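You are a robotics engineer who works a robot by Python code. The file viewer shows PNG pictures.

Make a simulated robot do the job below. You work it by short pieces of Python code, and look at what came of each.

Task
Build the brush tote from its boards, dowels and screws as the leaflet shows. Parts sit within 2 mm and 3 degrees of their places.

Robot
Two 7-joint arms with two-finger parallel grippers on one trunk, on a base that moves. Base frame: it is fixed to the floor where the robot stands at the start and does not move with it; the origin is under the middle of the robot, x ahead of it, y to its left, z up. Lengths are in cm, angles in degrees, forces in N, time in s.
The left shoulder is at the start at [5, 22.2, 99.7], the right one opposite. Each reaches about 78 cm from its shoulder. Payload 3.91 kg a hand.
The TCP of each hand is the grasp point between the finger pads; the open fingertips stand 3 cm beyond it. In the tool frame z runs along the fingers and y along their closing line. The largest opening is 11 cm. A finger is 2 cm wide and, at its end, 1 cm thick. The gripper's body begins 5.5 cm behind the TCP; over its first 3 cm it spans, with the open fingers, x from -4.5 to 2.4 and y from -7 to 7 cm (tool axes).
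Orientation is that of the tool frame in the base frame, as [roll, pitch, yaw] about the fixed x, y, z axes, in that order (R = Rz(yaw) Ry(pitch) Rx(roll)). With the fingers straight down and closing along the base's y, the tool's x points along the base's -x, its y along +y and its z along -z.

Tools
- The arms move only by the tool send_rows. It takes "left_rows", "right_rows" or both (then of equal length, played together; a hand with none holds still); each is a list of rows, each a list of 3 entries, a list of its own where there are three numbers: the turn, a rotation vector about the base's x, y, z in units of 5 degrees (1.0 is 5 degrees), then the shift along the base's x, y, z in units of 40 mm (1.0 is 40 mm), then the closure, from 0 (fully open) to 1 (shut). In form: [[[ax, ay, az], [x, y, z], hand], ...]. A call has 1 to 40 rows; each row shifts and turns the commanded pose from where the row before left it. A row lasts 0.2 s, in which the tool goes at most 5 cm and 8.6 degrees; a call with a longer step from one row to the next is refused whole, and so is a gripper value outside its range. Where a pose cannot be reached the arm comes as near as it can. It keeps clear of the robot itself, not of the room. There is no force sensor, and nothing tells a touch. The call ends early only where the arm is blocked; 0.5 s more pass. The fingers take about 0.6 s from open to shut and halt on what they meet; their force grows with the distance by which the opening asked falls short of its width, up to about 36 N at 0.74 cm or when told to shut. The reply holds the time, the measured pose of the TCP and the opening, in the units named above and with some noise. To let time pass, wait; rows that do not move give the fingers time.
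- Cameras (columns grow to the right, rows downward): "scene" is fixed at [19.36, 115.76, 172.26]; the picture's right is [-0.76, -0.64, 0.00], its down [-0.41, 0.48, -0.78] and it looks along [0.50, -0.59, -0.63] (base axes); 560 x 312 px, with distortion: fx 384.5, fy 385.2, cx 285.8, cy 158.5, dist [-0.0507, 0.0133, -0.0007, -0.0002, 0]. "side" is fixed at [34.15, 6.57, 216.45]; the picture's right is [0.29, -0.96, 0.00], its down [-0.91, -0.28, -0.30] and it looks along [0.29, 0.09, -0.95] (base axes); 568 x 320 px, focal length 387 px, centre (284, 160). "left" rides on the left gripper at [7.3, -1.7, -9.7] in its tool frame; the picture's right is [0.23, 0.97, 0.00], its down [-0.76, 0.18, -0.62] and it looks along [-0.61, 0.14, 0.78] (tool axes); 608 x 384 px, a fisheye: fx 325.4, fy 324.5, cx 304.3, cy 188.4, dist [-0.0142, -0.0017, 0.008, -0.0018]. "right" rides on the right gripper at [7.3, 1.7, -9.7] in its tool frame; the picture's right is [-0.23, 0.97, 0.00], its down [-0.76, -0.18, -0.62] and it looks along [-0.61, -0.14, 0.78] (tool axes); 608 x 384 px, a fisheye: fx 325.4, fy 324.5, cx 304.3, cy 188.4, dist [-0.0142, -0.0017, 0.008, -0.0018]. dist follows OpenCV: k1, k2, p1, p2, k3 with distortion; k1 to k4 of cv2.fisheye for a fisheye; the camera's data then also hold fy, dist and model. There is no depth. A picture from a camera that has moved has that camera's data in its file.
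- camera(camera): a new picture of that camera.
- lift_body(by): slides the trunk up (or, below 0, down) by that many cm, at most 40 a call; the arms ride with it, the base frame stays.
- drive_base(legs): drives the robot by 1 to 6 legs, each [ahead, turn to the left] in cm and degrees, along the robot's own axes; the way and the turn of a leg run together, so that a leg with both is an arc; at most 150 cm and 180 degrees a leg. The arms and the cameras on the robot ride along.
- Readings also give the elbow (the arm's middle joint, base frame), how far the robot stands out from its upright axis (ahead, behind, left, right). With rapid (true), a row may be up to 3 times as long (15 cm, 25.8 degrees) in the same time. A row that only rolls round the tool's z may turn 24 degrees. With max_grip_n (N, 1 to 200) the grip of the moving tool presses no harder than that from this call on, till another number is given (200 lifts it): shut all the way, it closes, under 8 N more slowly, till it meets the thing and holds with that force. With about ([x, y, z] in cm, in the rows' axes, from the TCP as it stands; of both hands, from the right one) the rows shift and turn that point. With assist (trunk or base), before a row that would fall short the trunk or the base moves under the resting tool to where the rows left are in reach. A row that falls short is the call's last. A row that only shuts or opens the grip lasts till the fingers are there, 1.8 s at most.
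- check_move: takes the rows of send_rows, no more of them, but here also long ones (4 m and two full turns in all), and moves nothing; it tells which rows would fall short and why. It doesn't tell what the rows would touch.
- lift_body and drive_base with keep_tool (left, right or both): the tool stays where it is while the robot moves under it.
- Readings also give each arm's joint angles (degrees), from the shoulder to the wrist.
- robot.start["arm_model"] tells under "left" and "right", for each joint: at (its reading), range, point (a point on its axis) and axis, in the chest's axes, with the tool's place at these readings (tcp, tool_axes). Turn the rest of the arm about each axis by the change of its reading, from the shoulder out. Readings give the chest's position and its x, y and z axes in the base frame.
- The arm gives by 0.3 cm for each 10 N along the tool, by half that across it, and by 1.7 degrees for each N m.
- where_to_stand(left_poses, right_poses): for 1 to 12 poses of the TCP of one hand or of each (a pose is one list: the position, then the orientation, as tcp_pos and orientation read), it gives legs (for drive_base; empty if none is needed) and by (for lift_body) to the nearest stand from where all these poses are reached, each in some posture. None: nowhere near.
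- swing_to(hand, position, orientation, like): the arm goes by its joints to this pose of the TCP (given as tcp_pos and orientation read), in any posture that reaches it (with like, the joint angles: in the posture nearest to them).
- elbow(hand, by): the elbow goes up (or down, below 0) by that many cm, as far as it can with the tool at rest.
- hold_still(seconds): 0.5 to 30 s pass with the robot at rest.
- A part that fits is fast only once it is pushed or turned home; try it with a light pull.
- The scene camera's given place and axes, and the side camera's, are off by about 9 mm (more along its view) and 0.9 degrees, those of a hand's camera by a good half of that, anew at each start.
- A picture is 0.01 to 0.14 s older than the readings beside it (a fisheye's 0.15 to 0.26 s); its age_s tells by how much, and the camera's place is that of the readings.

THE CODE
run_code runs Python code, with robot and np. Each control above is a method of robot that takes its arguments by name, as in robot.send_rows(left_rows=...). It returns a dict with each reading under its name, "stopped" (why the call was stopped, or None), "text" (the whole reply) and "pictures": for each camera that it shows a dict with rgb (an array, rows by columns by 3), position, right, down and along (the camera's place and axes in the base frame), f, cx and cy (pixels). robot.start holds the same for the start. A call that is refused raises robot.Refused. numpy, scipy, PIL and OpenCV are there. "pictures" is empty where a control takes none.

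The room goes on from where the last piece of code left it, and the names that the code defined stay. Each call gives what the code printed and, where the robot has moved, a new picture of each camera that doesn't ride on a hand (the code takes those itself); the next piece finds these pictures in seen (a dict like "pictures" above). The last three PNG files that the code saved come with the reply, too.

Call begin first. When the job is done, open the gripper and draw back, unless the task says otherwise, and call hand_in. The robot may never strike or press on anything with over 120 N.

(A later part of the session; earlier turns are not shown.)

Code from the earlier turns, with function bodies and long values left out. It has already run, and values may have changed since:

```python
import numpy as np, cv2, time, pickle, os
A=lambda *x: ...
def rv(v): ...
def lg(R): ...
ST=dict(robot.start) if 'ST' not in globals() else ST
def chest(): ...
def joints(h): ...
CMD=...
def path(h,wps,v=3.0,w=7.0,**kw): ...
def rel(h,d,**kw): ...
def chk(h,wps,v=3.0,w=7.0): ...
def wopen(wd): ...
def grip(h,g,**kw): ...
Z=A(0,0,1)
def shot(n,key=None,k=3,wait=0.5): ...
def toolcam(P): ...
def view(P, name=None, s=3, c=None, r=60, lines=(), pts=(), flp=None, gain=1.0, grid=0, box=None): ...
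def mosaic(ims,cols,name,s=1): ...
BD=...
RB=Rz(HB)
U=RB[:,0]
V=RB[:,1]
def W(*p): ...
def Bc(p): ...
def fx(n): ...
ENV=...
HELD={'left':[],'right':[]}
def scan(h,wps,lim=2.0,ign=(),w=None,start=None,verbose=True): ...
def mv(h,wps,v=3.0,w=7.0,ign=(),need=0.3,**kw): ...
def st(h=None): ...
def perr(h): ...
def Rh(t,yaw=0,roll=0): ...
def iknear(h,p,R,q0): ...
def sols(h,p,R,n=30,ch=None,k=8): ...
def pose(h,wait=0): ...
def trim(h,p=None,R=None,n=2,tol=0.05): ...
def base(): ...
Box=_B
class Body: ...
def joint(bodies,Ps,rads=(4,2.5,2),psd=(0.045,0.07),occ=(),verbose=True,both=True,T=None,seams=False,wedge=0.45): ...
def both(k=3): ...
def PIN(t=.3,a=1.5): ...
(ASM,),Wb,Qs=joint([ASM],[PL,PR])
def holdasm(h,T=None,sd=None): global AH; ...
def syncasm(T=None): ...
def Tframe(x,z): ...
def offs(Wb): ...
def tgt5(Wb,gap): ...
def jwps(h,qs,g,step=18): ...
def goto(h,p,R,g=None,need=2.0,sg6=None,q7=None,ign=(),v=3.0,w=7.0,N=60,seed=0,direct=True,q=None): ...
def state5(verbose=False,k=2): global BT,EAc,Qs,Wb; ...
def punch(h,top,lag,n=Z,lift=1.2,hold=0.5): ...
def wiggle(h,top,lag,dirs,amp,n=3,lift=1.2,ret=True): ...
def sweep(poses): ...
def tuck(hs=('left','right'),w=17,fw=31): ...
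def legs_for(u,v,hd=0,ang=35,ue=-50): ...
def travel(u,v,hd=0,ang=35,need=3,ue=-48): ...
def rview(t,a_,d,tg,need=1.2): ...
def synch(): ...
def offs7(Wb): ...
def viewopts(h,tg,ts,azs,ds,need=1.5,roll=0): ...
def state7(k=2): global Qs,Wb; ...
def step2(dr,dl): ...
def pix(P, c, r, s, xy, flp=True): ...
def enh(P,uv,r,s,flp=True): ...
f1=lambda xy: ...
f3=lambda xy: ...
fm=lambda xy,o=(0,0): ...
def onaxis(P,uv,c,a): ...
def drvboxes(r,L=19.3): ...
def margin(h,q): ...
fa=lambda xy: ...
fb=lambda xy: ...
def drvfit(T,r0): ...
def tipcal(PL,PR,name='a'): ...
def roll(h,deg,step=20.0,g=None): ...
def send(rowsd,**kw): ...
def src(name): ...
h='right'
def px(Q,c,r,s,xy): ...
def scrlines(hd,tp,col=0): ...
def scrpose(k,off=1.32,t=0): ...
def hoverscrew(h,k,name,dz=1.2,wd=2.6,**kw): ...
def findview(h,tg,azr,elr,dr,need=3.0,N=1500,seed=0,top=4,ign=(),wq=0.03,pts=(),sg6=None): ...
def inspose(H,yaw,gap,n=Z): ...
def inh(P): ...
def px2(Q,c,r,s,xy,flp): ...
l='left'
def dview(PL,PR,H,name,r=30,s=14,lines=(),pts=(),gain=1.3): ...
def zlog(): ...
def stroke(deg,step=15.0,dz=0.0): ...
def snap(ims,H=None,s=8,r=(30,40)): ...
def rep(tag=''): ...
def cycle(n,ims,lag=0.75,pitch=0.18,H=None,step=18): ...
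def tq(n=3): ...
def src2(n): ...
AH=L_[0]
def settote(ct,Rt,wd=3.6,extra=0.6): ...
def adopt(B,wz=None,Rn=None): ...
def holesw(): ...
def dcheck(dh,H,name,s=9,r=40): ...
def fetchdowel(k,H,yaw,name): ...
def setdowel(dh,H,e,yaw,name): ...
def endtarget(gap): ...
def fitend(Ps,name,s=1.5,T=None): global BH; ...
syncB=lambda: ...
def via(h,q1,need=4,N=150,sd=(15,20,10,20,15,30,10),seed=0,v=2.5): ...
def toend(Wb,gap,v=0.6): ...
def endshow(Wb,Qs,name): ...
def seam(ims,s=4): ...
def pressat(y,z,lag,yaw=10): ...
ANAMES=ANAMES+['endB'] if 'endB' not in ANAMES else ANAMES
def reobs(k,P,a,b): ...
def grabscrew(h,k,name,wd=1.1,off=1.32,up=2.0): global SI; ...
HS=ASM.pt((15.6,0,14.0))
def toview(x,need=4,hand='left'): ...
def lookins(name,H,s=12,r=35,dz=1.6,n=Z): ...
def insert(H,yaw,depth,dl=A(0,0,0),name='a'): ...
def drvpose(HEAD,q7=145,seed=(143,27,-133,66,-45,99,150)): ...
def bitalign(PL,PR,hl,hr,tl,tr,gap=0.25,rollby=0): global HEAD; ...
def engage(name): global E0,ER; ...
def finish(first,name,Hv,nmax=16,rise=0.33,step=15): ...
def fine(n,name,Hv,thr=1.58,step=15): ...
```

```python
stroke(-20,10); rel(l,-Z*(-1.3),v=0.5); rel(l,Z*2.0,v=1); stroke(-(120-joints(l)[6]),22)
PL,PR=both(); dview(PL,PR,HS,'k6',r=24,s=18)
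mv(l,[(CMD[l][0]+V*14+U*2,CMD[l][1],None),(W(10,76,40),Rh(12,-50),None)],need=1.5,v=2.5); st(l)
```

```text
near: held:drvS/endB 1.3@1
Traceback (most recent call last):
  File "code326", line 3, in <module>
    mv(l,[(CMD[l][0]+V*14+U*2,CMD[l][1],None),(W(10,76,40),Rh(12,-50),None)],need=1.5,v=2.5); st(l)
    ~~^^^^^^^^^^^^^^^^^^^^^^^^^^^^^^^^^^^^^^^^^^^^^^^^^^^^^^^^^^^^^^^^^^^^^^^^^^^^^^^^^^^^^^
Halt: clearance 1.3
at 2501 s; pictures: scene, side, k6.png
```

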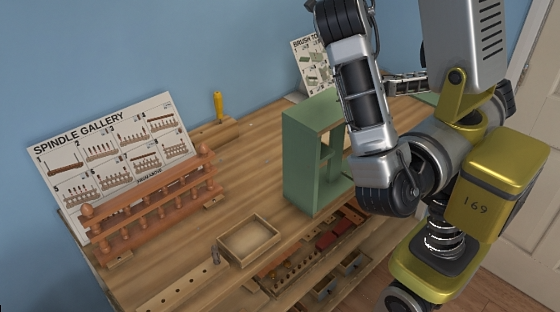

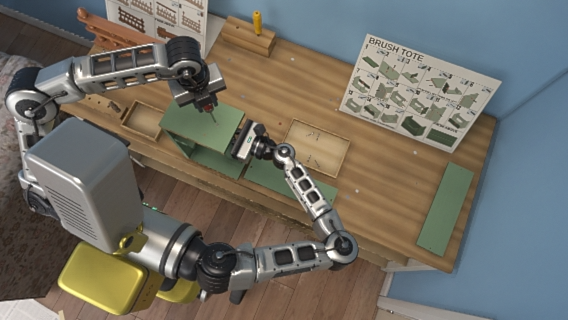

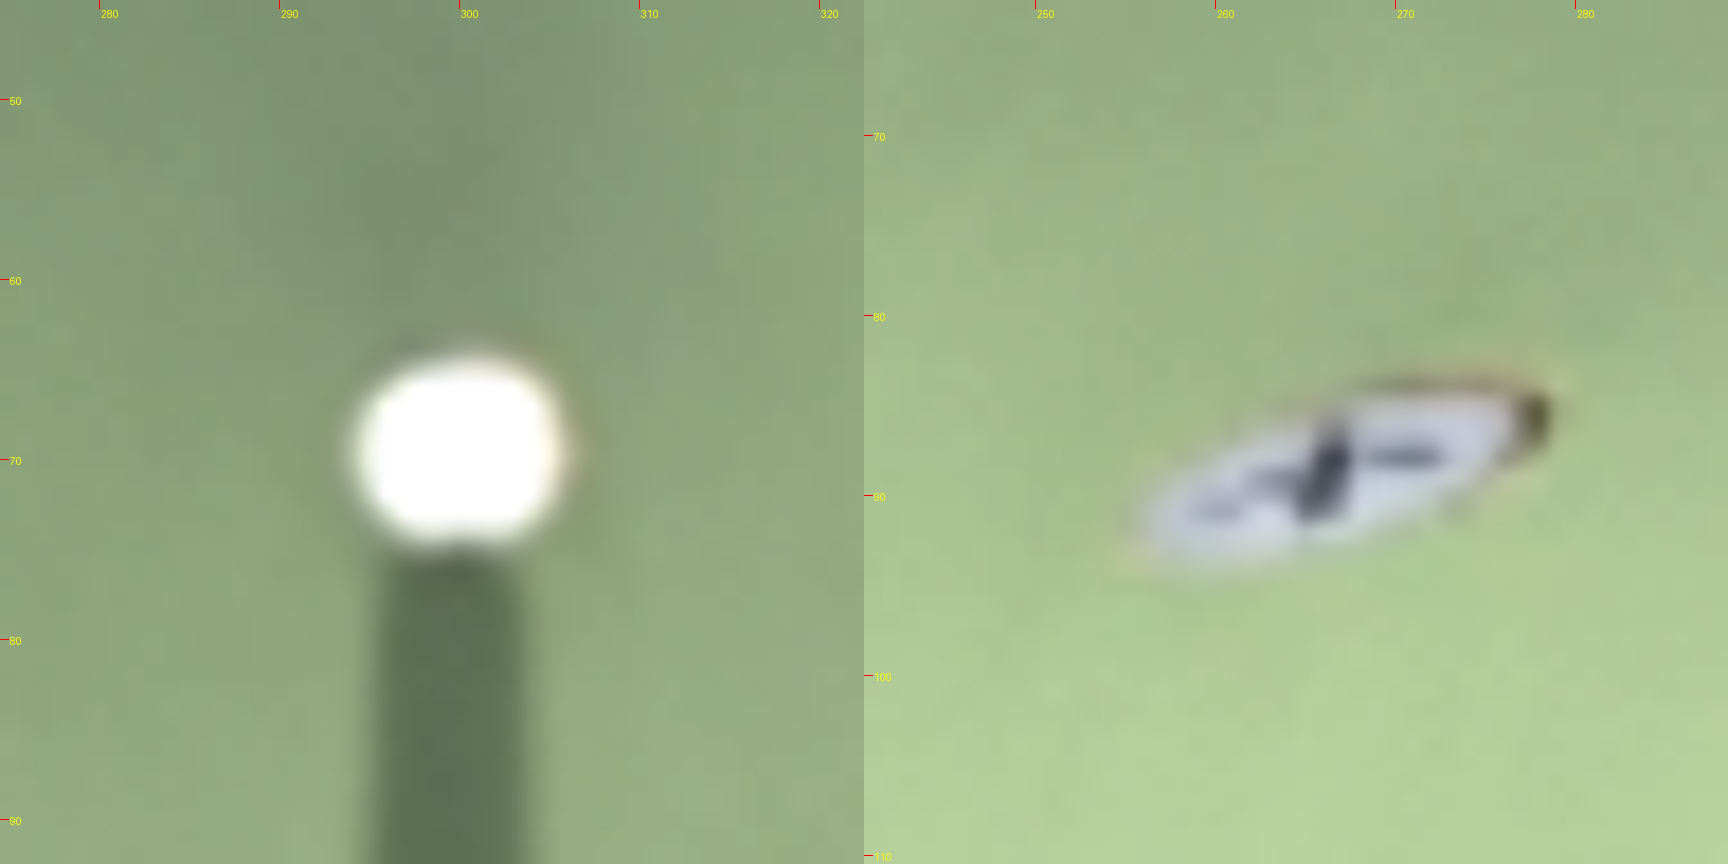

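```python
HELD[l]=[(n,Box(b.c+A(0,0,-0.45),b.R,b.d)) for n,b in HELD[l]]
mv(l,[(CMD[l][0]+V*14+U*2+Z*1.0,CMD[l][1],None),(W(10,66,48),Rh(6,-50),None),(W(10,80,40),Rh(12,-50),None)],need=1.5,v=2.5); st(l)
grip(h,wopen(2.2)); grip(h,wopen(3.6)); mv(h,[(CMD[h][0]-V*9,CMD[h][1],None)],v=2)
c,C=chest(); chb=(c-U*18,C)
print(src2('iks'))
for nm,Rt,ct in(('back',Tframe(V,-U),W(18.2,48,6.5)),('front',Tframe(-V,-U),W(18.2,48,7.7))):
    print(nm,(RB.T@Rt).round(0).tolist())
    for s in(1,-1):
        R=np.array([Rt[:,0]*s,np.cross(-Rt[:,2],Rt[:,0]*s),-Rt[:,2]]).T; p=ct+Rt@A(0,0,15.0)
        print(' cam',s,Bc(p)); L=sols(h,p,R,ch=chb,k=4)
```

```text
left B [ 9.86 80.   39.99] w 2.68 q [ 147.   69. -123.   93.  -64.   99.  153.] el [-18.  91.  48.] err [-0.14  0.   -0.01] [0.1 0.1 0.1]
  near: fing/endB 0.7@0, fing/handle 1.0@0
lib3.py: def iks(h,p,R,n=30,ch=None,seed=0):
    c,C=ch if ch is not None else chest(); pl=C.T@(A(p)-c); Rl=C.T@R; m=_M[h]; rs=np.random.RandomState(seed); out=[]
    for i in range(n):
        q0=joints(h) if i==0 else m['rng'][:,0]+rs.rand(7)*(m['rng'][:,1]-m['rng'][:,0])
        q,ep,er=ik(h,pl,Rl,q0)
        if ep<0.1 and er<0.3:
            mg=np.min(np.minimum(q-m['rng'][:,0],m['rng'][:,1]-q)); el=C@fk(h,q,True)[2][3]+c
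            out.append((mg,q,el))
    out.sort(key=lambda t:-t[0]); return out

back [[0.0, 0.0, -1.0], [1.0, 0.0, -0.0], [0.0, -1.0, 0.0]]
 cam 1 [ 3.2 48.   6.5]
   21 [ 34.  -2. -78.  67. 119.  69.  12.] [-27.  22.  14.]
   16 [  54.   -3. -110.   67.  147.   85.   27.] [-20.  23.  20.]
   13 [  65.   -9. -128.   67.  -14.  -90. -141.] [-18.  26.  25.]
   13 [ 17.  -9. -51.  67.  94.  51.   6.] [-34.  26.  11.]
 cam -1 [ 3.2 48.   6.5]
   20 [ 30.  -2. -73.  67. -65. -66.  11.] [-28.  23.  13.]
   18 [  58.   -5. -117.   67.  -26.  -87.   31.] [-19.  24.  22.]
   12 [  46.   -1.  -98.   67.  136.   79. -160.] [-22.  22.  18.]
   12 [ 15. -11. -48.  67. -89. -49.   6.] [-35.  27.  11.]
front [[-0.0, 0.0, -1.0], [-1.0, 0.0, -0.0], [0.0, 1.0, 0.0]]
 cam 1 [ 3.2 48.   7.7]
   21 [ 30.  -2. -72.  70. -65. -66.   8.] [-28.  23.  13.]
   18 [  60.   -4. -116.   70.  -25.  -88.   30.] [-19.  24.  23.]
   12 [ 15. -11. -48.  70. -88. -48.   3.] [-35.  27.  11.]
   10 [ 13. -13. -44.  70. -92. -45.   3.] [-36.  28.  11.]
 cam -1 [ 3.2 48.   7.7]
   22 [ 34.  -1. -78.  70. 120.  70.  10.] [-27.  22.  14.]
   15 [  55.   -2. -109.   70.  148.   86.   26.] [-20.  23.  21.]
   15 [ 19.  -8. -54.  70.  99.  53.   3.] [-33.  25.  11.]
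   14 [  68.   -9. -129.   70.  -12.  -91. -141.] [-17.  26.  26.]
at 2509 s; pictures: scene, side
```

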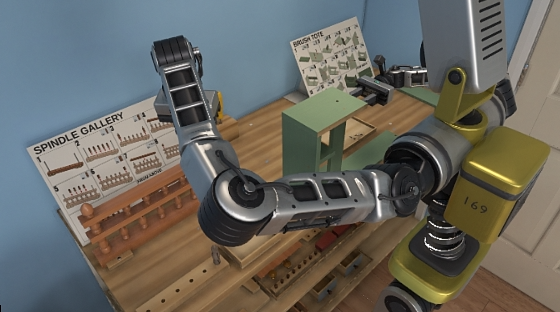

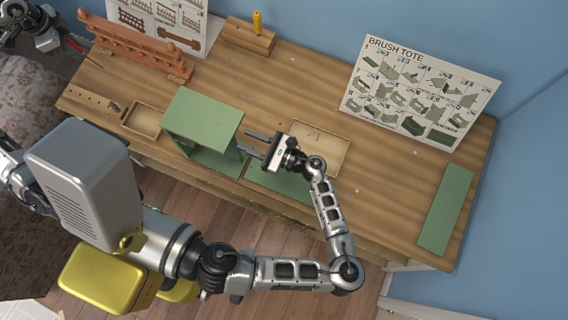

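```python
ASM.holes=[]
Rg=np.array([ASM.R[:,0],np.cross(-ASM.R[:,2],ASM.R[:,0]),-ASM.R[:,2]]).T; pg=ASM.pt((0.2,0,14.6))
mv(h,[(pg-V*10,Rg,wopen(3.6))],v=2); P=shot(h); L_,Wb,Qs=joint([ASM],[P]); adopt(Wb[0],15.62,Tframe(Z,-V))
Rg=np.array([ASM.R[:,0],np.cross(-ASM.R[:,2],ASM.R[:,0]),-ASM.R[:,2]]).T; pg=ASM.pt((0.2,0,14.6))
trim(h,pg-V*9,Rg,n=1); mv(h,[(pg,Rg,None)],v=1.2); trim(h,pg,Rg,n=1)
e0=perr(h); grip(h,wopen(2.3)); grip(h,1.0,max_grip_n=12); grip(h,1.0,max_grip_n=200); print(ST['right_grip_width'],(perr(h)-e0)@RB)
T=pose(h,0.5); holdasm(h,T); print(AH.loc(A(0,0,0))); st(h)
P0=shot(h,wait=0); b=AH; b.sd=PIN(.15,1); L0,_,_=joint([b],[P0]); AH=L0[0]
rel(h,Z*0.8,v=0.3); P1=shot(h); st(h); L1,_,_=joint([AH],[P1]); P2=shot(h,wait=4); L2,_,_=joint([AH],[P2])
mosaic([view(toolcam(Q),None,1.5,flp=False,lines=AH.lines(toolcam(Q))) for Q in (P0,P2)],2,'k7')
```

```text
body 0 d [ 0.14  0.01  0.02 -0.03 -0.02 -0.3 ] sd [0.05 0.02 0.06 0.13 0.09 0.08] n [238]
  pics [array([-0.  , -0.03, -0.  ,  0.01,  0.  ,  0.06])] score 67
  near: fing/handle 0.9@0, body/handle 1.8@0
1.56 [-0.06  0.09 -0.14]
[ 0.14  0.03 14.62]
right B [ 7.38 36.82 15.58] w 1.56 q [  47.   52.  -79.  102.  -10.   41. -116.] el [-11.  -3.  25.] err [-0.09 -0.04 -0.24] [-0.1  0.1  0.2]
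  body 0 d [-0.02  0.07 -0.11  0.05 -0.27 -0.03] sd [0.04 0.01 0.05 0.1  0.26 0.07] n [92]
  pics [array([ 0., -0.,  0., -0., -0.,  0.])] score 31
right B [ 7.52 36.89 16.37] w 1.56 q [  49.   53.  -80.  104.  -12.   39. -114.] el [-11.  -3.  25.] err [ 0.05  0.02 -0.25] [-1.5  0.1 -0.3]
  body 0 d [-0.18  0.02 -0.01 -0.03 -0.46  0.07] sd [0.04 0.01 0.05 0.11 0.27 0.07] n [85]
  pics [array([-0., -0.,  0., -0., -0.,  0.])] score 31
  body 0 d [-0.22  0.03  0.01 -0.04 -0.55  0.05] sd [0.04 0.01 0.05 0.1  0.27 0.06] n [88]
  pics [array([-0.,  0., -0., -0.,  0., -0.])] score 31
at 2524 s; pictures: scene, side, k7.png
```

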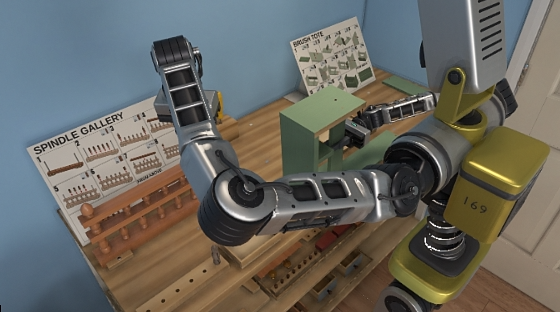

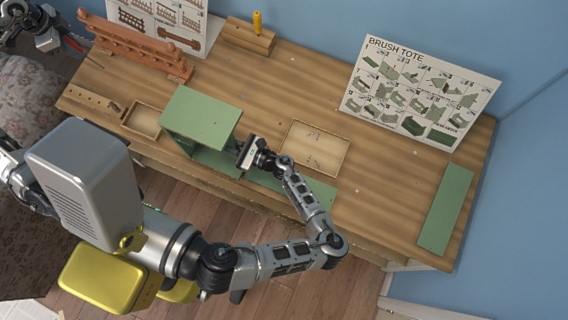

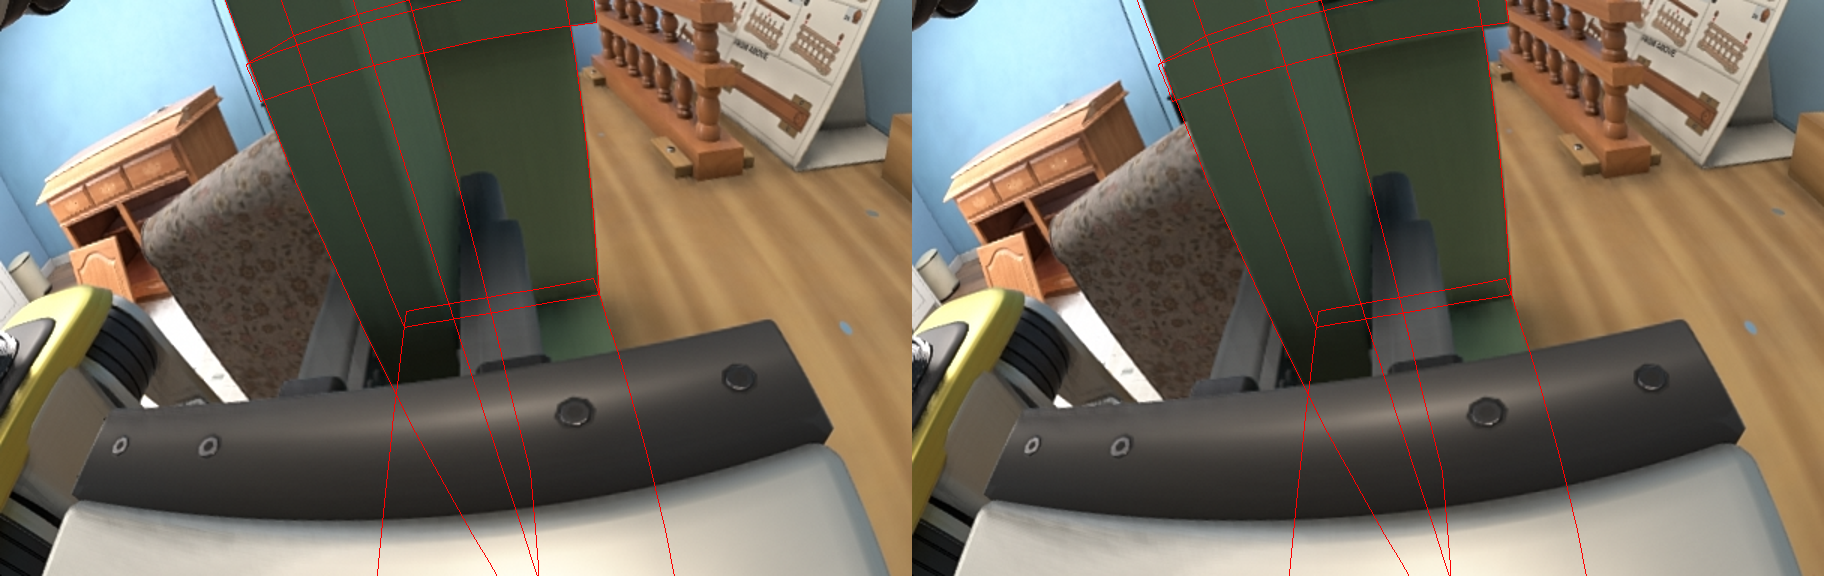

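```python
st()
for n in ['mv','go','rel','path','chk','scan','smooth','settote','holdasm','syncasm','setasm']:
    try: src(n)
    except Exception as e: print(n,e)
```

```text
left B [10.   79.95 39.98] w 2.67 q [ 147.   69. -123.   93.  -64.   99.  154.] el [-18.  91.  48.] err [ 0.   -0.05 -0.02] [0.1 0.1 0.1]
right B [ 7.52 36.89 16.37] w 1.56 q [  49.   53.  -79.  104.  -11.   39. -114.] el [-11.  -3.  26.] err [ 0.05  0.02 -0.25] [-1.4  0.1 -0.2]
at 2524 s; pictures: none, as the robot has not moved
```

```python
for n in ['smooth','settote','roll','correct','fitend','toppick','setdown','release','travel','Rtilt']:
    try: src2(n)
    except Exception as e: print(n,e)
```

```text
at 2524 s; pictures: none, as the robot has not moved
```

```python
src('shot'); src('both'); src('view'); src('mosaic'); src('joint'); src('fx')
print(ASM.c, Bc(ASM.c), (RB.T@ASM.R).round(3))
print(ST['robot x, y, heading'], base(), ST['trunk travel left (down, up)'])
```

```text
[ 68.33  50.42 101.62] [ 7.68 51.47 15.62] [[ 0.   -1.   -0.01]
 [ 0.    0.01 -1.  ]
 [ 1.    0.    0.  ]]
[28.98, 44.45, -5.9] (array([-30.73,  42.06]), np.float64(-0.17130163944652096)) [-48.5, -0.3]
at 2524 s; pictures: none, as the robot has not moved
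```

```python
for n in ['smooth','settote','roll','correct','fitend','toppick','setdown','release','travel','Rtilt']:
    try: print(src2(n))
    except Exception as e: print(n,e)
```

```text
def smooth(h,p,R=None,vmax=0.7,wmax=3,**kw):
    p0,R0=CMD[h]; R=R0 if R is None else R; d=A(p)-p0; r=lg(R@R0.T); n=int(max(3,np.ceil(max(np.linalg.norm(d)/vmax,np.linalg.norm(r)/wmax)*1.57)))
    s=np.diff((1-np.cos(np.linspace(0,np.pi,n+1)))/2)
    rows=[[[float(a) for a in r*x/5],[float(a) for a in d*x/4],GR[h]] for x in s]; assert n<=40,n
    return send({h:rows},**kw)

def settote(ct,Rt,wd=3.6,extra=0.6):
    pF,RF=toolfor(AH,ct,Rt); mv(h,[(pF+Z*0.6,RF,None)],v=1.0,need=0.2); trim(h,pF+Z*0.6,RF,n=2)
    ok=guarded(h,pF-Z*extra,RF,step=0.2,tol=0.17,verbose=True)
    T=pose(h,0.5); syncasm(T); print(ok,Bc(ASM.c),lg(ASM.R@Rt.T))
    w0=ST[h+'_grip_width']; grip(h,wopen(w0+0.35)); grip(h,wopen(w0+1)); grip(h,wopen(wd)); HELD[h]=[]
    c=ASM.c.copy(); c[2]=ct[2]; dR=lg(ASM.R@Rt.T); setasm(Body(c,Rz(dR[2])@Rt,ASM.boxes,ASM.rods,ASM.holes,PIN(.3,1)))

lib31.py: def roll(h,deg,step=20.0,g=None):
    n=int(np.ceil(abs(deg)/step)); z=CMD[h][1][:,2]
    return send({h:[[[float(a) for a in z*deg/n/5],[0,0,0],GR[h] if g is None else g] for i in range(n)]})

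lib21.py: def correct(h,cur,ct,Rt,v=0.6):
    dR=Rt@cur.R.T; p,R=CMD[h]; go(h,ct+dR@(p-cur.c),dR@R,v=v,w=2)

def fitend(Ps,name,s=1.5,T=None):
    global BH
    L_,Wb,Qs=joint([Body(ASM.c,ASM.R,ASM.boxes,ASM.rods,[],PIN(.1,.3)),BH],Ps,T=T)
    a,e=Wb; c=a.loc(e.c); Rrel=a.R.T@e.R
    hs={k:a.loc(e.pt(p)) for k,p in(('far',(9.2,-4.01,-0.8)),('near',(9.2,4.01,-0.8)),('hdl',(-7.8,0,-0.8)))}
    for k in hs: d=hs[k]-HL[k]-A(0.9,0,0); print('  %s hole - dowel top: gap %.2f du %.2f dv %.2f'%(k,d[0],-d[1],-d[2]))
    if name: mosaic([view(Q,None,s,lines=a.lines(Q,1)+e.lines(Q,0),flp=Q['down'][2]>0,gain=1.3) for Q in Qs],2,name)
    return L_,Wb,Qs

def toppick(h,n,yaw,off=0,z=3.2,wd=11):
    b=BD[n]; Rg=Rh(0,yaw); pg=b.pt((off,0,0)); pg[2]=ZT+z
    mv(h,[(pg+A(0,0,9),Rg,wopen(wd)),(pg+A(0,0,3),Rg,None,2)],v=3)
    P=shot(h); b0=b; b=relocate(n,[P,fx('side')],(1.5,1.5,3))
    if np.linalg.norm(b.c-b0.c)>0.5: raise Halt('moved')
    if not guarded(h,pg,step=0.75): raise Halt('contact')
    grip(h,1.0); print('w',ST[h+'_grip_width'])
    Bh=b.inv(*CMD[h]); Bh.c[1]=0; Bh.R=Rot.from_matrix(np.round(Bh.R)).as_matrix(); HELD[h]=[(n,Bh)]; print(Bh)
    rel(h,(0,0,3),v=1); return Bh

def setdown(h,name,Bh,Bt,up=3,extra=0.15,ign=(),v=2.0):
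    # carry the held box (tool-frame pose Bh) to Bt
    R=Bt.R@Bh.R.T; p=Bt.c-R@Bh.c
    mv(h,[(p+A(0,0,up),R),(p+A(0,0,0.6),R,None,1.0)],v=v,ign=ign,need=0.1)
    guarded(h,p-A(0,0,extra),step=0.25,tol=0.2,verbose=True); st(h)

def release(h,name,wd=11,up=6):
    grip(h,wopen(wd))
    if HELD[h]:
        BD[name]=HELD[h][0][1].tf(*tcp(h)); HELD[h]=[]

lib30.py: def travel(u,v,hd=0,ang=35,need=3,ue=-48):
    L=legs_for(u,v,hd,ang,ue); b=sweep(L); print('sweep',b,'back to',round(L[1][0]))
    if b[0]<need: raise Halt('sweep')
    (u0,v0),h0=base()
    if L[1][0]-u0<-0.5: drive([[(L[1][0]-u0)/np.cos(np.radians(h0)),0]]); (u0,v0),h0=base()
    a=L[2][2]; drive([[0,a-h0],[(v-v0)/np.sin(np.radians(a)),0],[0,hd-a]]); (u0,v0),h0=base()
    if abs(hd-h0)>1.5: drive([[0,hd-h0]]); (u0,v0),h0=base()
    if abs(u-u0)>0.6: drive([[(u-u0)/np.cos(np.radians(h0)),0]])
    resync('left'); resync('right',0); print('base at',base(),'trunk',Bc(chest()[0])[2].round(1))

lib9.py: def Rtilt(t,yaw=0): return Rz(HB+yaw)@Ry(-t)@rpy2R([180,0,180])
at 2524 s; pictures: none, as the robot has not moved
```

```python
for n in ['shot','both','view','mosaic','joint','fx','findview','toview','via']:
    try: print(src2(n))
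    except Exception as e: print(n,e)
```

```text
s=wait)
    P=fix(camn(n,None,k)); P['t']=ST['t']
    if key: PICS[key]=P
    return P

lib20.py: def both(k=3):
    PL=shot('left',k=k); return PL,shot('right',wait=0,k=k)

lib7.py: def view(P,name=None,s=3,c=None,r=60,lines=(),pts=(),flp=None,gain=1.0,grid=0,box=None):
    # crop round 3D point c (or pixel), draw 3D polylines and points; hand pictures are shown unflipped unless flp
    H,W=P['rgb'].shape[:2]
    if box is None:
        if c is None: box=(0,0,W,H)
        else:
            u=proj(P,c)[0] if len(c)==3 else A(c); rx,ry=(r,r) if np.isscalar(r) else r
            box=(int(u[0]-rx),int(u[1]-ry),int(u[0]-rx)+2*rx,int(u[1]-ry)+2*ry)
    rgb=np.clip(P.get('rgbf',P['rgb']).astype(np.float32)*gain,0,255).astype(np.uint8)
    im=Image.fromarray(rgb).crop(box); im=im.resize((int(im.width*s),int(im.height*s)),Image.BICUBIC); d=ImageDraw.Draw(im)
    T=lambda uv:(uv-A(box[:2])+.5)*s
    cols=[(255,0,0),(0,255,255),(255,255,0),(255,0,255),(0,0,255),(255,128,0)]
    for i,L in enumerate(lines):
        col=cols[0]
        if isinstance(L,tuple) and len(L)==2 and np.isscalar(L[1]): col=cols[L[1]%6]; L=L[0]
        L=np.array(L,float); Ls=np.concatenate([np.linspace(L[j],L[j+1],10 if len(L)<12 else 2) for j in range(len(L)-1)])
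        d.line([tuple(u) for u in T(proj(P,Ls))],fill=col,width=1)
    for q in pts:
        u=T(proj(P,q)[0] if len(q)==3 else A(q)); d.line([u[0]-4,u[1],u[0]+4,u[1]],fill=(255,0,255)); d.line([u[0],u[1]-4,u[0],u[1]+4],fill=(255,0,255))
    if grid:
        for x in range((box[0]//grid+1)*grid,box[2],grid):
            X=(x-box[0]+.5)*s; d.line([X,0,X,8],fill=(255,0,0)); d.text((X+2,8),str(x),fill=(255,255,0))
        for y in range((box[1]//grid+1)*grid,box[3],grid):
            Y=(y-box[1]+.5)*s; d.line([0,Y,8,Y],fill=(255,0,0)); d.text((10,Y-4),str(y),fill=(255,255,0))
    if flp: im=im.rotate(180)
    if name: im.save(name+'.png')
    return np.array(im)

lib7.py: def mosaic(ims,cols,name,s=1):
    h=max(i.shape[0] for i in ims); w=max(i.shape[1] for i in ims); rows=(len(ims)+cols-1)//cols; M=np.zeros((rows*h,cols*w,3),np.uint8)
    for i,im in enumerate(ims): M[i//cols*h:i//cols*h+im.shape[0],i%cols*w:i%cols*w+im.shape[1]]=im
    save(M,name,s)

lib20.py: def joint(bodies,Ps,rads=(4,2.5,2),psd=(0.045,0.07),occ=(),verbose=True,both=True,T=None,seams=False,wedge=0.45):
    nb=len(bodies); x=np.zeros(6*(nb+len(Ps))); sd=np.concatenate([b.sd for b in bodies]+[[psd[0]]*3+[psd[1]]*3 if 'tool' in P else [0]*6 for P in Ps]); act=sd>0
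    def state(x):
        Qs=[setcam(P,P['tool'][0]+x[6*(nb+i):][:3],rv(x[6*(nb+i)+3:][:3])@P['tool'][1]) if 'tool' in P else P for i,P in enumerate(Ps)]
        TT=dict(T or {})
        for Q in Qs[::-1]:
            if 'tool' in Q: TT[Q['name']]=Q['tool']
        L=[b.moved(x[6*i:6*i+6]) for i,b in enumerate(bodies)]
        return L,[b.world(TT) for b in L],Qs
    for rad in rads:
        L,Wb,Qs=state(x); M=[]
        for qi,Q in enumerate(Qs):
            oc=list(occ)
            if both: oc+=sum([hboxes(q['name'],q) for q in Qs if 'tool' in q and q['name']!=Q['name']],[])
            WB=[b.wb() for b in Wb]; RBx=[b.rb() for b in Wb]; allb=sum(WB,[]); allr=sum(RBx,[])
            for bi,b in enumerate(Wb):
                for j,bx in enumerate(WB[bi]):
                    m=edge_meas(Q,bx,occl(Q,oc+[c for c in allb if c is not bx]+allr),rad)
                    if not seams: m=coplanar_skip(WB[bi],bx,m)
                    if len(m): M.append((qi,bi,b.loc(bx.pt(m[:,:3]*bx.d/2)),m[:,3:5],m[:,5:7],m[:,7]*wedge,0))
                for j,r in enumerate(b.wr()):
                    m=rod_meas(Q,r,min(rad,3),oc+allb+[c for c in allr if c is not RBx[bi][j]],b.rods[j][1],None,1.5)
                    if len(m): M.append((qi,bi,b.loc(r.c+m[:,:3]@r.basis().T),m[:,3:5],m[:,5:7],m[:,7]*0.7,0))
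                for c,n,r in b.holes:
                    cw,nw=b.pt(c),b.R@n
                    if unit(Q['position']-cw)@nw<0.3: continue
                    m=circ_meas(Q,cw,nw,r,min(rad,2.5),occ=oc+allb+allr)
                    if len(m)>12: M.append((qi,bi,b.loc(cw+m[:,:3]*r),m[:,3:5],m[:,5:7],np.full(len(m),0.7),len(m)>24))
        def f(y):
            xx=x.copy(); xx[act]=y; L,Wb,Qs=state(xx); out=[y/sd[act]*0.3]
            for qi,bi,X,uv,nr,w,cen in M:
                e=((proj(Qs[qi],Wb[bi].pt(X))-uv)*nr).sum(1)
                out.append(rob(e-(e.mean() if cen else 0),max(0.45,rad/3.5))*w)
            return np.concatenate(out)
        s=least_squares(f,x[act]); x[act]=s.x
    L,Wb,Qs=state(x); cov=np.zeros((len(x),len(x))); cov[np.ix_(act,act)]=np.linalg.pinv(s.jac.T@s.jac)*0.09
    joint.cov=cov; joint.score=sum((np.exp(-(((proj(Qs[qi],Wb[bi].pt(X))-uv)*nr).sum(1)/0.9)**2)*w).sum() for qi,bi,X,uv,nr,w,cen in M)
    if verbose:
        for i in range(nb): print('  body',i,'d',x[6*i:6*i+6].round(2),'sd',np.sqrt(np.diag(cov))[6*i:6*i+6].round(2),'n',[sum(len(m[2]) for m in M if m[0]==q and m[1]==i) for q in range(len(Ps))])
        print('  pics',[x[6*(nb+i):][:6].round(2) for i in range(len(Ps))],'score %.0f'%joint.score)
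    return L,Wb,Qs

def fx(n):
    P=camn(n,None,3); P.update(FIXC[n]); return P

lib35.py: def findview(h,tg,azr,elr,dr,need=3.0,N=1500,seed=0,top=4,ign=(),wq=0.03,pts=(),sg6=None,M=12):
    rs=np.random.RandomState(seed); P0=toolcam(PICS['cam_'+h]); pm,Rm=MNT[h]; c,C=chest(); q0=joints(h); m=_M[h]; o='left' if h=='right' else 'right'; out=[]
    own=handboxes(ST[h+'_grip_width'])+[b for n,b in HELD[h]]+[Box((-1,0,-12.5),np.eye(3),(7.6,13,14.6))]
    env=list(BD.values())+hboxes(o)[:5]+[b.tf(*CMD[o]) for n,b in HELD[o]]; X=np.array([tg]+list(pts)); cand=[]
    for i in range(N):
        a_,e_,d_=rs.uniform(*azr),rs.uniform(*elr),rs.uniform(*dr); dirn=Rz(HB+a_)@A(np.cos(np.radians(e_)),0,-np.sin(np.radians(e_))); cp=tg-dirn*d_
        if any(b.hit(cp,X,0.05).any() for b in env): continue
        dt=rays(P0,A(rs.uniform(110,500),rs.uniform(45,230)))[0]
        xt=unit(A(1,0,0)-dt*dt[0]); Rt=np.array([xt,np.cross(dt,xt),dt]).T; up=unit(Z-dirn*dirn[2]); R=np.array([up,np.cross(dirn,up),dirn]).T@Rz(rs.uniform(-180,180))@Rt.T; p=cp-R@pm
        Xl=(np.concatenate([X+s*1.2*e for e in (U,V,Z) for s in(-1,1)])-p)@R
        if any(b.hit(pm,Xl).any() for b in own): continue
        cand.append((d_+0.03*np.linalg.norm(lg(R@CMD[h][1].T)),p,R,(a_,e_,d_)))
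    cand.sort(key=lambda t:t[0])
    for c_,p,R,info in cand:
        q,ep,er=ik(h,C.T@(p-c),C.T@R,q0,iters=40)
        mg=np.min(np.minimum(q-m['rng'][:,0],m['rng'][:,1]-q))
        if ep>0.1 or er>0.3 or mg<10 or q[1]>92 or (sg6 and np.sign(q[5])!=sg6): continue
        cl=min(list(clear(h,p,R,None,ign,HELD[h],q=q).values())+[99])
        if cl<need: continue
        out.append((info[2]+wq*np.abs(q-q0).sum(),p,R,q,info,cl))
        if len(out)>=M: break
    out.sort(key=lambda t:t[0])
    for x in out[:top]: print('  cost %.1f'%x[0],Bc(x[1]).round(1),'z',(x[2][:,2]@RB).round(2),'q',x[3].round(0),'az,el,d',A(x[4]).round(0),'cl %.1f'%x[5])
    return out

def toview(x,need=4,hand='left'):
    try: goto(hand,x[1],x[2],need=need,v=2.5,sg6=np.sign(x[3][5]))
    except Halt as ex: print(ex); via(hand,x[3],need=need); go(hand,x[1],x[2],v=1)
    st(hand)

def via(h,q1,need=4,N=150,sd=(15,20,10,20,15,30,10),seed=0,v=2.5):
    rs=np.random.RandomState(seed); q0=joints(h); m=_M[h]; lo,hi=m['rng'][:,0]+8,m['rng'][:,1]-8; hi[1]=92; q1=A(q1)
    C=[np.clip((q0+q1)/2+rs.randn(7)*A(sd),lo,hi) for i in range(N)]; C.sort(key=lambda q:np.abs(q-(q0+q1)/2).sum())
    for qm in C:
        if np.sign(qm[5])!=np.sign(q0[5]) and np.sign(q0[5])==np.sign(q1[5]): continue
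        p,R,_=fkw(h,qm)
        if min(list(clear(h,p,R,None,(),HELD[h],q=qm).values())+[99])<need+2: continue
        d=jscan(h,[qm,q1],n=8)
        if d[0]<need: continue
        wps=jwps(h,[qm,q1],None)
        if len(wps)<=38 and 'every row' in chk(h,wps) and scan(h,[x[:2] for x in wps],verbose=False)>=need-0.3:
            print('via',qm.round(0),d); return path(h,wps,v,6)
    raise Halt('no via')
at 2524 s; pictures: none, as the robot has not moved
```

```python
print(src2('inh')); print(src2('sols')); print(src2('iknear'))
P0_=shot('right',k=3)
rel(h,(0,0,0.8),v=0.4)
P1_=shot('right',k=3,wait=1.0)
st(h)
print(AH.c, lg(AH.R))
L_,Wb,Qs=joint([Body(AH.c,AH.R,AH.boxes,AH.rods,[],PIN(.3,3),h)],[P1_])
print(L_[0].c-AH.c, lg(L_[0].R@AH.R.T))
mosaic([view(P0_,None,1.5),view(Qs[0],None,1.5,lines=Wb[0].lines(Qs[0],1))],2,'m1')
```

```text
lib34.py: def inh(P): return [P['tool'][0]+P['tool'][1]@x for x in SI]

lib11.py: def sols(h,p,R,n=30,ch=None,k=8):
    L=[x for x in iks(h,p,R,n,ch) if x[1][1]<95]
    for m,q,e in L[:k]: print('  ',int(m),q.round(0),Bc(e).round(0))
    return L

lib11.py: def iknear(h,p,R,q0):
    c,C=chest(); q,ep,er=ik(h,C.T@(A(p)-c),C.T@R,A(q0),iters=100)
    if ep>0.1 or er>0.3: print('ik miss',ep,er)
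    return q

right B [ 7.55 36.88 17.2 ] w 1.56 q [  49.   53.  -78.  104.  -11.   39. -114.] el [-11.  -3.  25.] err [ 0.08  0.01 -0.22] [-0.1  0.2 -0.1]
[-0.13  0.14 14.51] [179.89  -0.15   0.25]
  body 0 d [-0.23 -0.02 -0.31 -0.1  -3.72 -0.03] sd [0.28 0.01 0.06 0.09 0.59 0.11] n [72]
  pics [array([ 0.,  0., -0.,  0.,  0., -0.])] score 23
[-0.23 -0.02 -0.31] [-0.1  -3.72 -0.03]
at 2527 s; pictures: scene, side, m1.png
```

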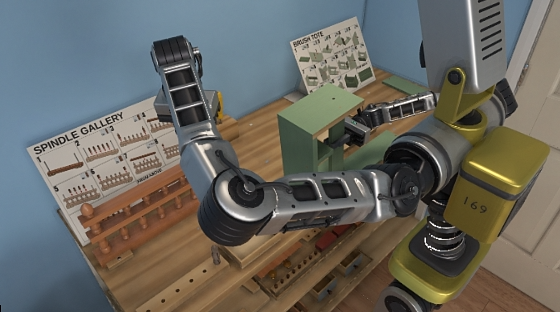

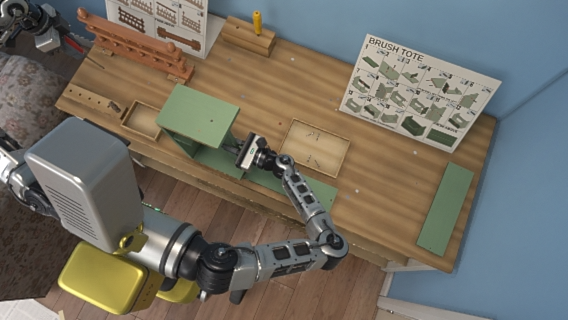

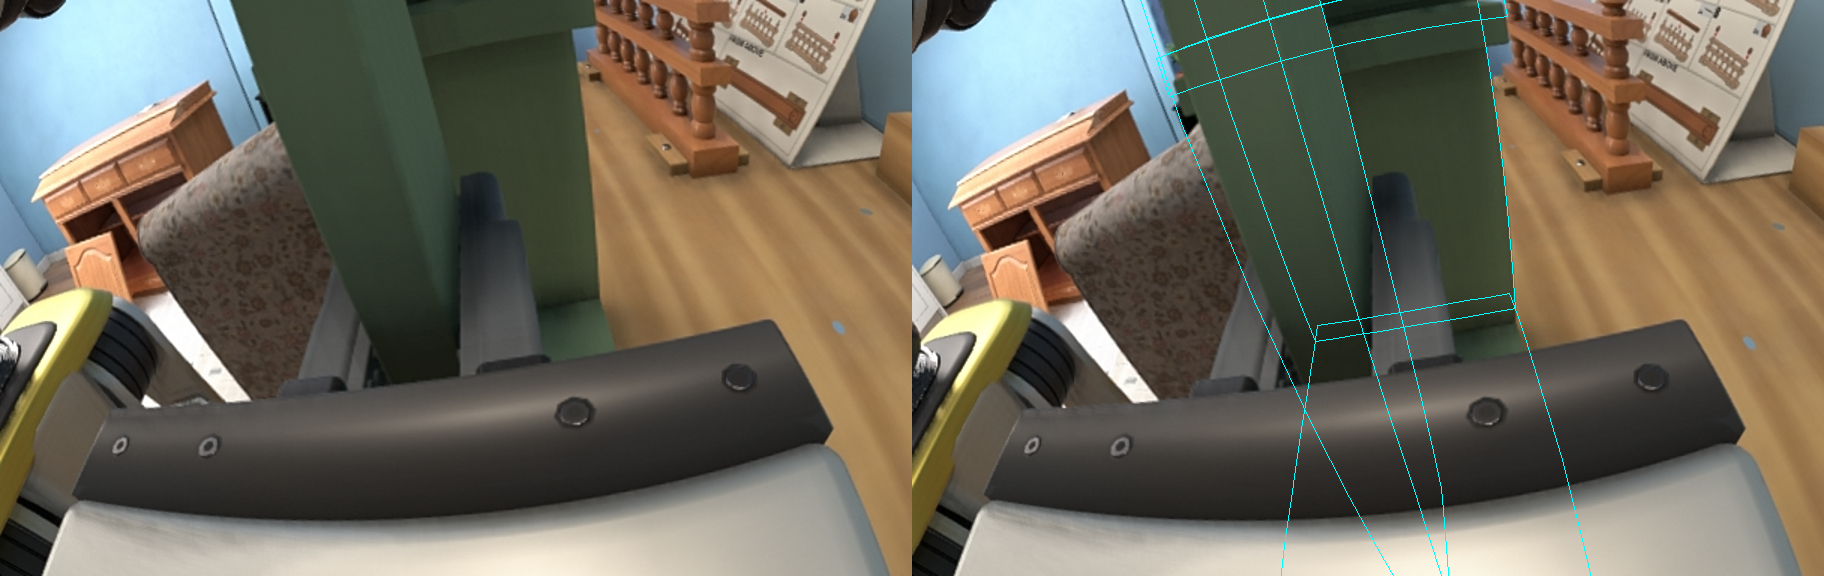

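```python
AH0_=AH
p,R=pose(h,0.3)
# guess: rotated about the closing axis through the TCP
for a in (-5.7,-7):
    dR=rv(A(0,a,0))
    B0=Body(dR@AH0_.c,dR@AH0_.R,AH.boxes,AH.rods,[],PIN(.3,2),h)
    L_,Wb,Qs=joint([B0],[P1_,fx('side'),fx('scene')],T={h:(p,R)})
    print(L_[0].c, lg(L_[0].R@AH0_.R.T), 'edge',Bc(Wb[0].pt((-15.6,6.5,-0.8))),Bc(Wb[0].pt((-15.6,-6.5,-0.8))))
mosaic([view(Qs[0],None,1.5,lines=Wb[0].lines(Qs[0],1)),view(Qs[1],None,4,c=Wb[0].c,r=(110,72),lines=Wb[0].lines(Qs[1],1))],2,'m2')
for k,b in list(BD.items())+list(ENV.items()):
    C_=Bc(b.corners()) if hasattr(b,'corners') else None
    if C_ is not None: print(k,C_.min(0).round(1),C_.max(0).round(1))
```

```text
Traceback (most recent call last):
  File "code337", line 2, in <module>
    p,R=pose(h,0.3)
        ~~~~^^^^^^^
Refused: 0.3 is not a number from 0.5 to 30
at 2527 s; pictures: none, as the robot has not moved
```

```python
p,R=pose(h,0.5)
for a in (-5.7,-7):
    dR=rv(A(0,a,0))
    B0=Body(dR@AH0_.c,dR@AH0_.R,AH.boxes,AH.rods,[],PIN(.3,2),h)
    L_,Wb,Qs=joint([B0],[P1_,fx('side'),fx('scene')],T={h:(p,R)})
    print(L_[0].c, lg(L_[0].R@AH0_.R.T), 'edge',Bc(Wb[0].pt((-15.6,6.5,-0.8))),Bc(Wb[0].pt((-15.6,-6.5,-0.8))))
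mosaic([view(Qs[0],None,1.5,lines=Wb[0].lines(Qs[0],1)),view(Qs[1],None,4,c=Wb[0].c,r=(110,72),lines=Wb[0].lines(Qs[1],1))],2,'m2')
import itertools
def crn(b): return np.array([b.pt(A(s)*b.d/2) for s in itertools.product((-1,1),repeat=3)])
for k,b in list(BD.items())+list(ENV.items()):
    C_=np.array([Bc(x) for x in crn(b)]); print(k,C_.min(0).round(1),C_.max(0).round(1))
```

```text
body 0 d [-0.01  0.01 -0.    0.09  1.1  -0.14] sd [0.02 0.01 0.03 0.07 0.12 0.06] n [84, 134, 499]
  pics [array([-0.3 , -0.07, -0.15, -0.04, -0.13,  0.06]), array([0., 0., 0., 0., 0., 0.]), array([0., 0., 0., 0., 0., 0.])] score 219
[-1.58  0.15 14.43] [ 0.09 -4.6  -0.15] edge [ 1.18 50.72 -0.08] [14.18 50.51 -0.02]
  body 0 d [ 0.32  0.01  0.03  0.11  2.39 -0.14] sd [0.02 0.01 0.03 0.07 0.12 0.06] n [84, 126, 490]
  pics [array([-0.3 , -0.07, -0.15, -0.03, -0.13,  0.06]), array([0., 0., 0., 0., 0., 0.]), array([0., 0., 0., 0., 0., 0.])] score 215
[-1.58  0.15 14.42] [ 0.1  -4.61 -0.15] edge [ 1.18 50.71 -0.09] [14.18 50.51 -0.02]
bottom [ 1.2 50.6  1.6] [14.2 52.4 29.6]
endA [ 0.9 32.2  0. ] [14.2 52.4  1.6]
endB [ 0.9 32.2 29.6] [14.2 52.4 31.2]
sideA [ 2.3 -0.7  0. ] [11.4 30.4  1.2]
sideB [  3.8 -41.    0. ] [ 35.3 -30.    1.2]
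div [ 1.3 44.2 19.6] [14.  50.8 21.2]
handle [ 6.6 33.2  1.6] [ 8.3 38.7 29.6]
table [ -0.  -43.3  -4. ] [ 59. 107.   0.]
under [  3.  -43.3 -86. ] [ 59. 107.  -4.]
wall [ 58.7 -60.  -86. ] [ 70. 150. 150.]
wallR [-120.  -60.  -86.] [ 70.  -43.5 150. ]
stand [48.6 42.   0. ] [56.  60.8  7.2]
leaf [ 39.2 -32.9  -0.6] [55.2 10.3 27. ]
gallery [30.5 64.5  0. ] [ 38. 107.  20.]
galfeet [26.5 66.   0. ] [ 41.  107.    1.5]
leaf2 [39.2 63.9 -0.6] [ 55.2 107.1  27. ]
tray2 [ 1.5 65.   0. ] [14.2 81.5  3.2]
rack [ 5.5 81.5  0. ] [ 12.  107.    2.5]
spindle [ 6.8 83.   0. ] [10.8 87.5 10. ]
tray [14.4  1.3  0. ] [29.4 23.5  1.7]
yellow [50.3 44.7  7. ] [54.3 48.9 19.8]
at 2527 s; pictures: scene, side, m2.png
```

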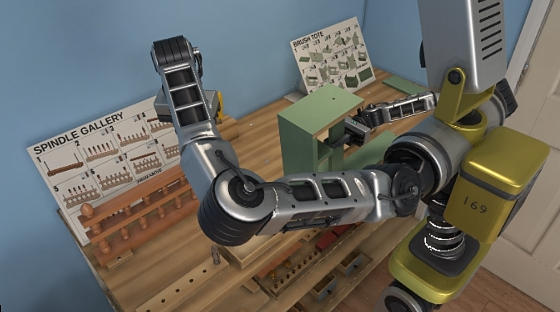

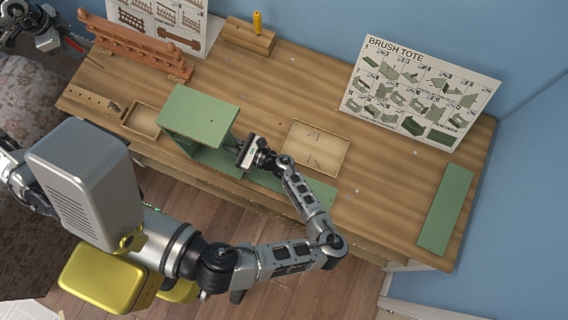

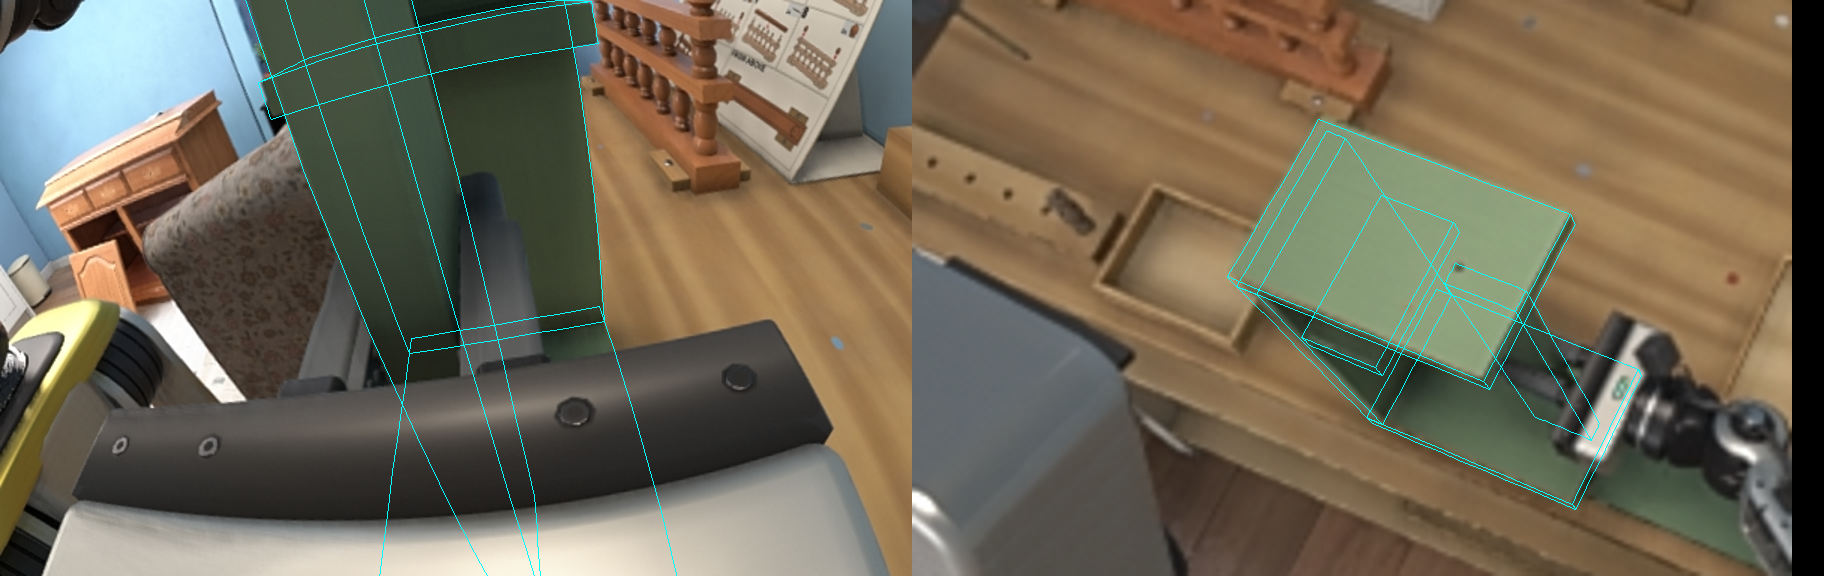

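```python
AH=Body(L_[0].c,L_[0].R,AH0_.boxes,AH0_.rods,AH0_.holes,PIN(.15,1),h); syncasm((p,R))
RS0=Tframe(Z,-V); E_=A(-15.6,0,-0.8)
th0=-lg(ASM.R@RS0.T)@U; print('theta0',th0,Bc(ASM.pt(E_)))
def upwp(th,v,u=7.6,hmin=None):
    Rt=rv(-th*U)@RS0; Rtool=Rt@AH.R.T; e=Rtool@(AH.c+AH.R@E_)
    H=-e[2]+0.05 if hmin is None else hmin
    return W(u,v,H),Rtool
wps=[upwp(t,36.9+(t-th0)/(44-th0)*8) for t in (10,15,20,25,30,35)]
wps2=[upwp(40,44.1),upwp(45,45,hmin=22.4),upwp(52,45.5,hmin=23),upwp(60,46,hmin=23.3),upwp(75,47,hmin=23.3),upwp(90,48,hmin=23.3)]
for x in wps+wps2: print(Bc(x[0]).round(1),end=' ')
print(); print(chk(h,[(a,b,None) for a,b in wps+wps2])[:300])
print(scan(h,wps+wps2,lim=6,ign=tuple(ANAMES)+('table',)))
q=joints(h)
for a,b in wps+wps2: q=iknear(h,a,b,q); print(q.round(0))
print(src2('clear')); print(src2('mkrows'))
```

```text
theta0 4.881036605003056 [ 7.97 50.73  0.11]
[ 7.6 37.9 18.4] [ 7.6 39.  19.4] [ 7.6 40.  20.3] [ 7.6 41.  21. ] [ 7.6 42.  21.5] [ 7.6 43.1 21.9] [ 7.6 44.1 22.1] [ 7.6 45.  22.4] [ 7.6 45.5 23. ] [ 7.6 46.  23.3] [ 7.6 47.  23.3] [ 7.6 48.  23.3] 
every row is in reach
  near: held:endA/sideA 2.3@0, held:handle/sideA 4.0@0, held:endA/under 4.0@0, held:endB/tray2 5.1@11, held:bottom/under 5.3@6, held:bottom/tray2 5.9@11
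2.3299799171094064
[  56.   53.  -83.  107.  -15.   35. -106.]
[ 64.  53. -89. 110. -21.  30. -97.]
[ 73.  52. -95. 112. -26.  26. -88.]
[  82.   49. -102.  114.  -30.   23.  -79.]
[  92.   46. -109.  115.  -34.   20.  -70.]
[ 100.   41. -116.  115.  -36.   19.  -62.]
[ 108.   36. -121.  115.  -37.   17.  -56.]
[ 114.   30. -125.  114.  -37.   17.  -50.]
[ 121.   24. -128.  113.  -36.   20.  -45.]
[ 127.   16. -131.  110.  -35.   24.  -40.]
[ 133.    4. -133.  103.  -32.   35.  -33.]
[ 136.   -8. -133.   94.  -30.   49.  -29.]
lib34.py: def clear(h,p,R,w=None,ign=(),held=(),boards=True,other=True,q=None):
    w=ST[h+'_grip_width'] if w is None else w
    parts={k:p+v@R.T for k,v in handmodel(h,w).items()}
    for n,b in held: parts['held:'+n]=_surf(b.tf(p,R),1.5)
    obs={k:v for k,v in ENV.items() if k not in ign}
    if boards: obs.update({k:v for k,v in BD.items() if k not in ign and k not in [n for n,b in held]})
    if other:
        o='left' if h=='right' else 'right'; po,Ro=CMD[o]; wo=ST[o+'_grip_width']; so=-1 if o=='left' else 1
        for i,b in enumerate(handboxes(wo)[:4]+[Box((-1,0,-8.5),np.eye(3),(7.2,13,6)),Box((0,0,-17),np.eye(3),(8,8,11)),Box((8.5,so*2,-12),np.eye(3),(5.5,4.5,5.5))]): obs['other%d'%i]=b.tf(po,Ro)
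        for n,b in HELD[o]: obs['o:'+n]=b.tf(po,Ro)
    out={}
    for k,X in parts.items():
        for n,b in obs.items():
            if (k,n) in ign: continue
            if b.dist(X.mean(0)[None])[0]>35: continue
            out[(k,n)]=b.dist(X).min()
    if q is not None:
        pts=fkw(h,q)[2]
        for k,(a,b_,r) in {'fore':(pts[3],pts[5],4.6),'upper':(pts[2],pts[3],5.5)}.items():
            X=np.linspace(a,b_,10)
            for n,b in obs.items(): out[(k,n)]=b.dist(X).min()-r
    return out


lib4.py: def mkrows(p0,R0,wps,g0,v=3.0,w=7.0):
    # wps: list of (p,R,g[,v]); v cm per row, w deg per row
    rows=[]; g=g0
    for wp in wps:
        p,R,gg=wp[:3]; vv=wp[3] if len(wp)>3 else v
        p=p0 if p is None else A(p); R=R0 if R is None else R; g=g if gg is None else gg
        d=p-p0; r=lg(R@R0.T); n=int(max(1,np.ceil(np.linalg.norm(d)/vv-1e-9),np.ceil(np.linalg.norm(r)/w-1e-9)))
        for i in range(n): rows.append([[float(a) for a in r/n/5],[float(a) for a in d/n/4],float(g)])
        p0,R0=p,R
    return rows,p0,R0,g
at 2527 s; pictures: scene, side
```

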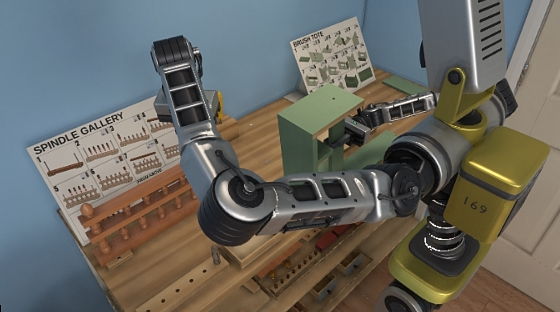

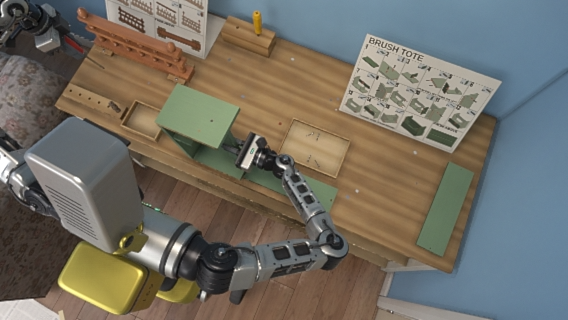

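```python
path(h,[(a,b,None) for a,b in wps],v=0.6,w=2.0); st(h)
def inhand(name=None,sd=(.3,3),s=1.5):
    global AH
    P=shot(h,k=3); T=P['tool']
    L_,Wb,Qs=joint([Body(AH.c,AH.R,AH.boxes,AH.rods,[],PIN(*sd),h)],[P],psd=(0.001,0.001))
    print('in-hand d',(L_[0].c-AH.c).round(2),lg(L_[0].R@AH.R.T).round(2))
    if name: view(Qs[0],name,s,lines=Wb[0].lines(Qs[0],1),gain=1.2)
    return L_[0],Wb[0],P
B1,W1,P=inhand('m3'); print(Bc(W1.pt(E_)))
```

```text
right B [ 7.5  43.08 21.75] w 1.56 q [  99.   41. -115.  115.  -35.   19.  -64.] el [-2.  1. 41.] err [-0.1   0.02 -0.17] [1.  0.4 0. ]
  body 0 d [-0.06  0.02  0.05 -0.27 -0.84  0.09] sd [0.04 0.01 0.05 0.08 0.31 0.07] n [101]
  pics [array([ 0., -0., -0., -0., -0.,  0.])] score 32
in-hand d [-0.06  0.02  0.05] [-0.27 -0.84  0.09]
[ 7.48 46.55  0.01]
at 2532 s; pictures: scene, side, m3.png
```

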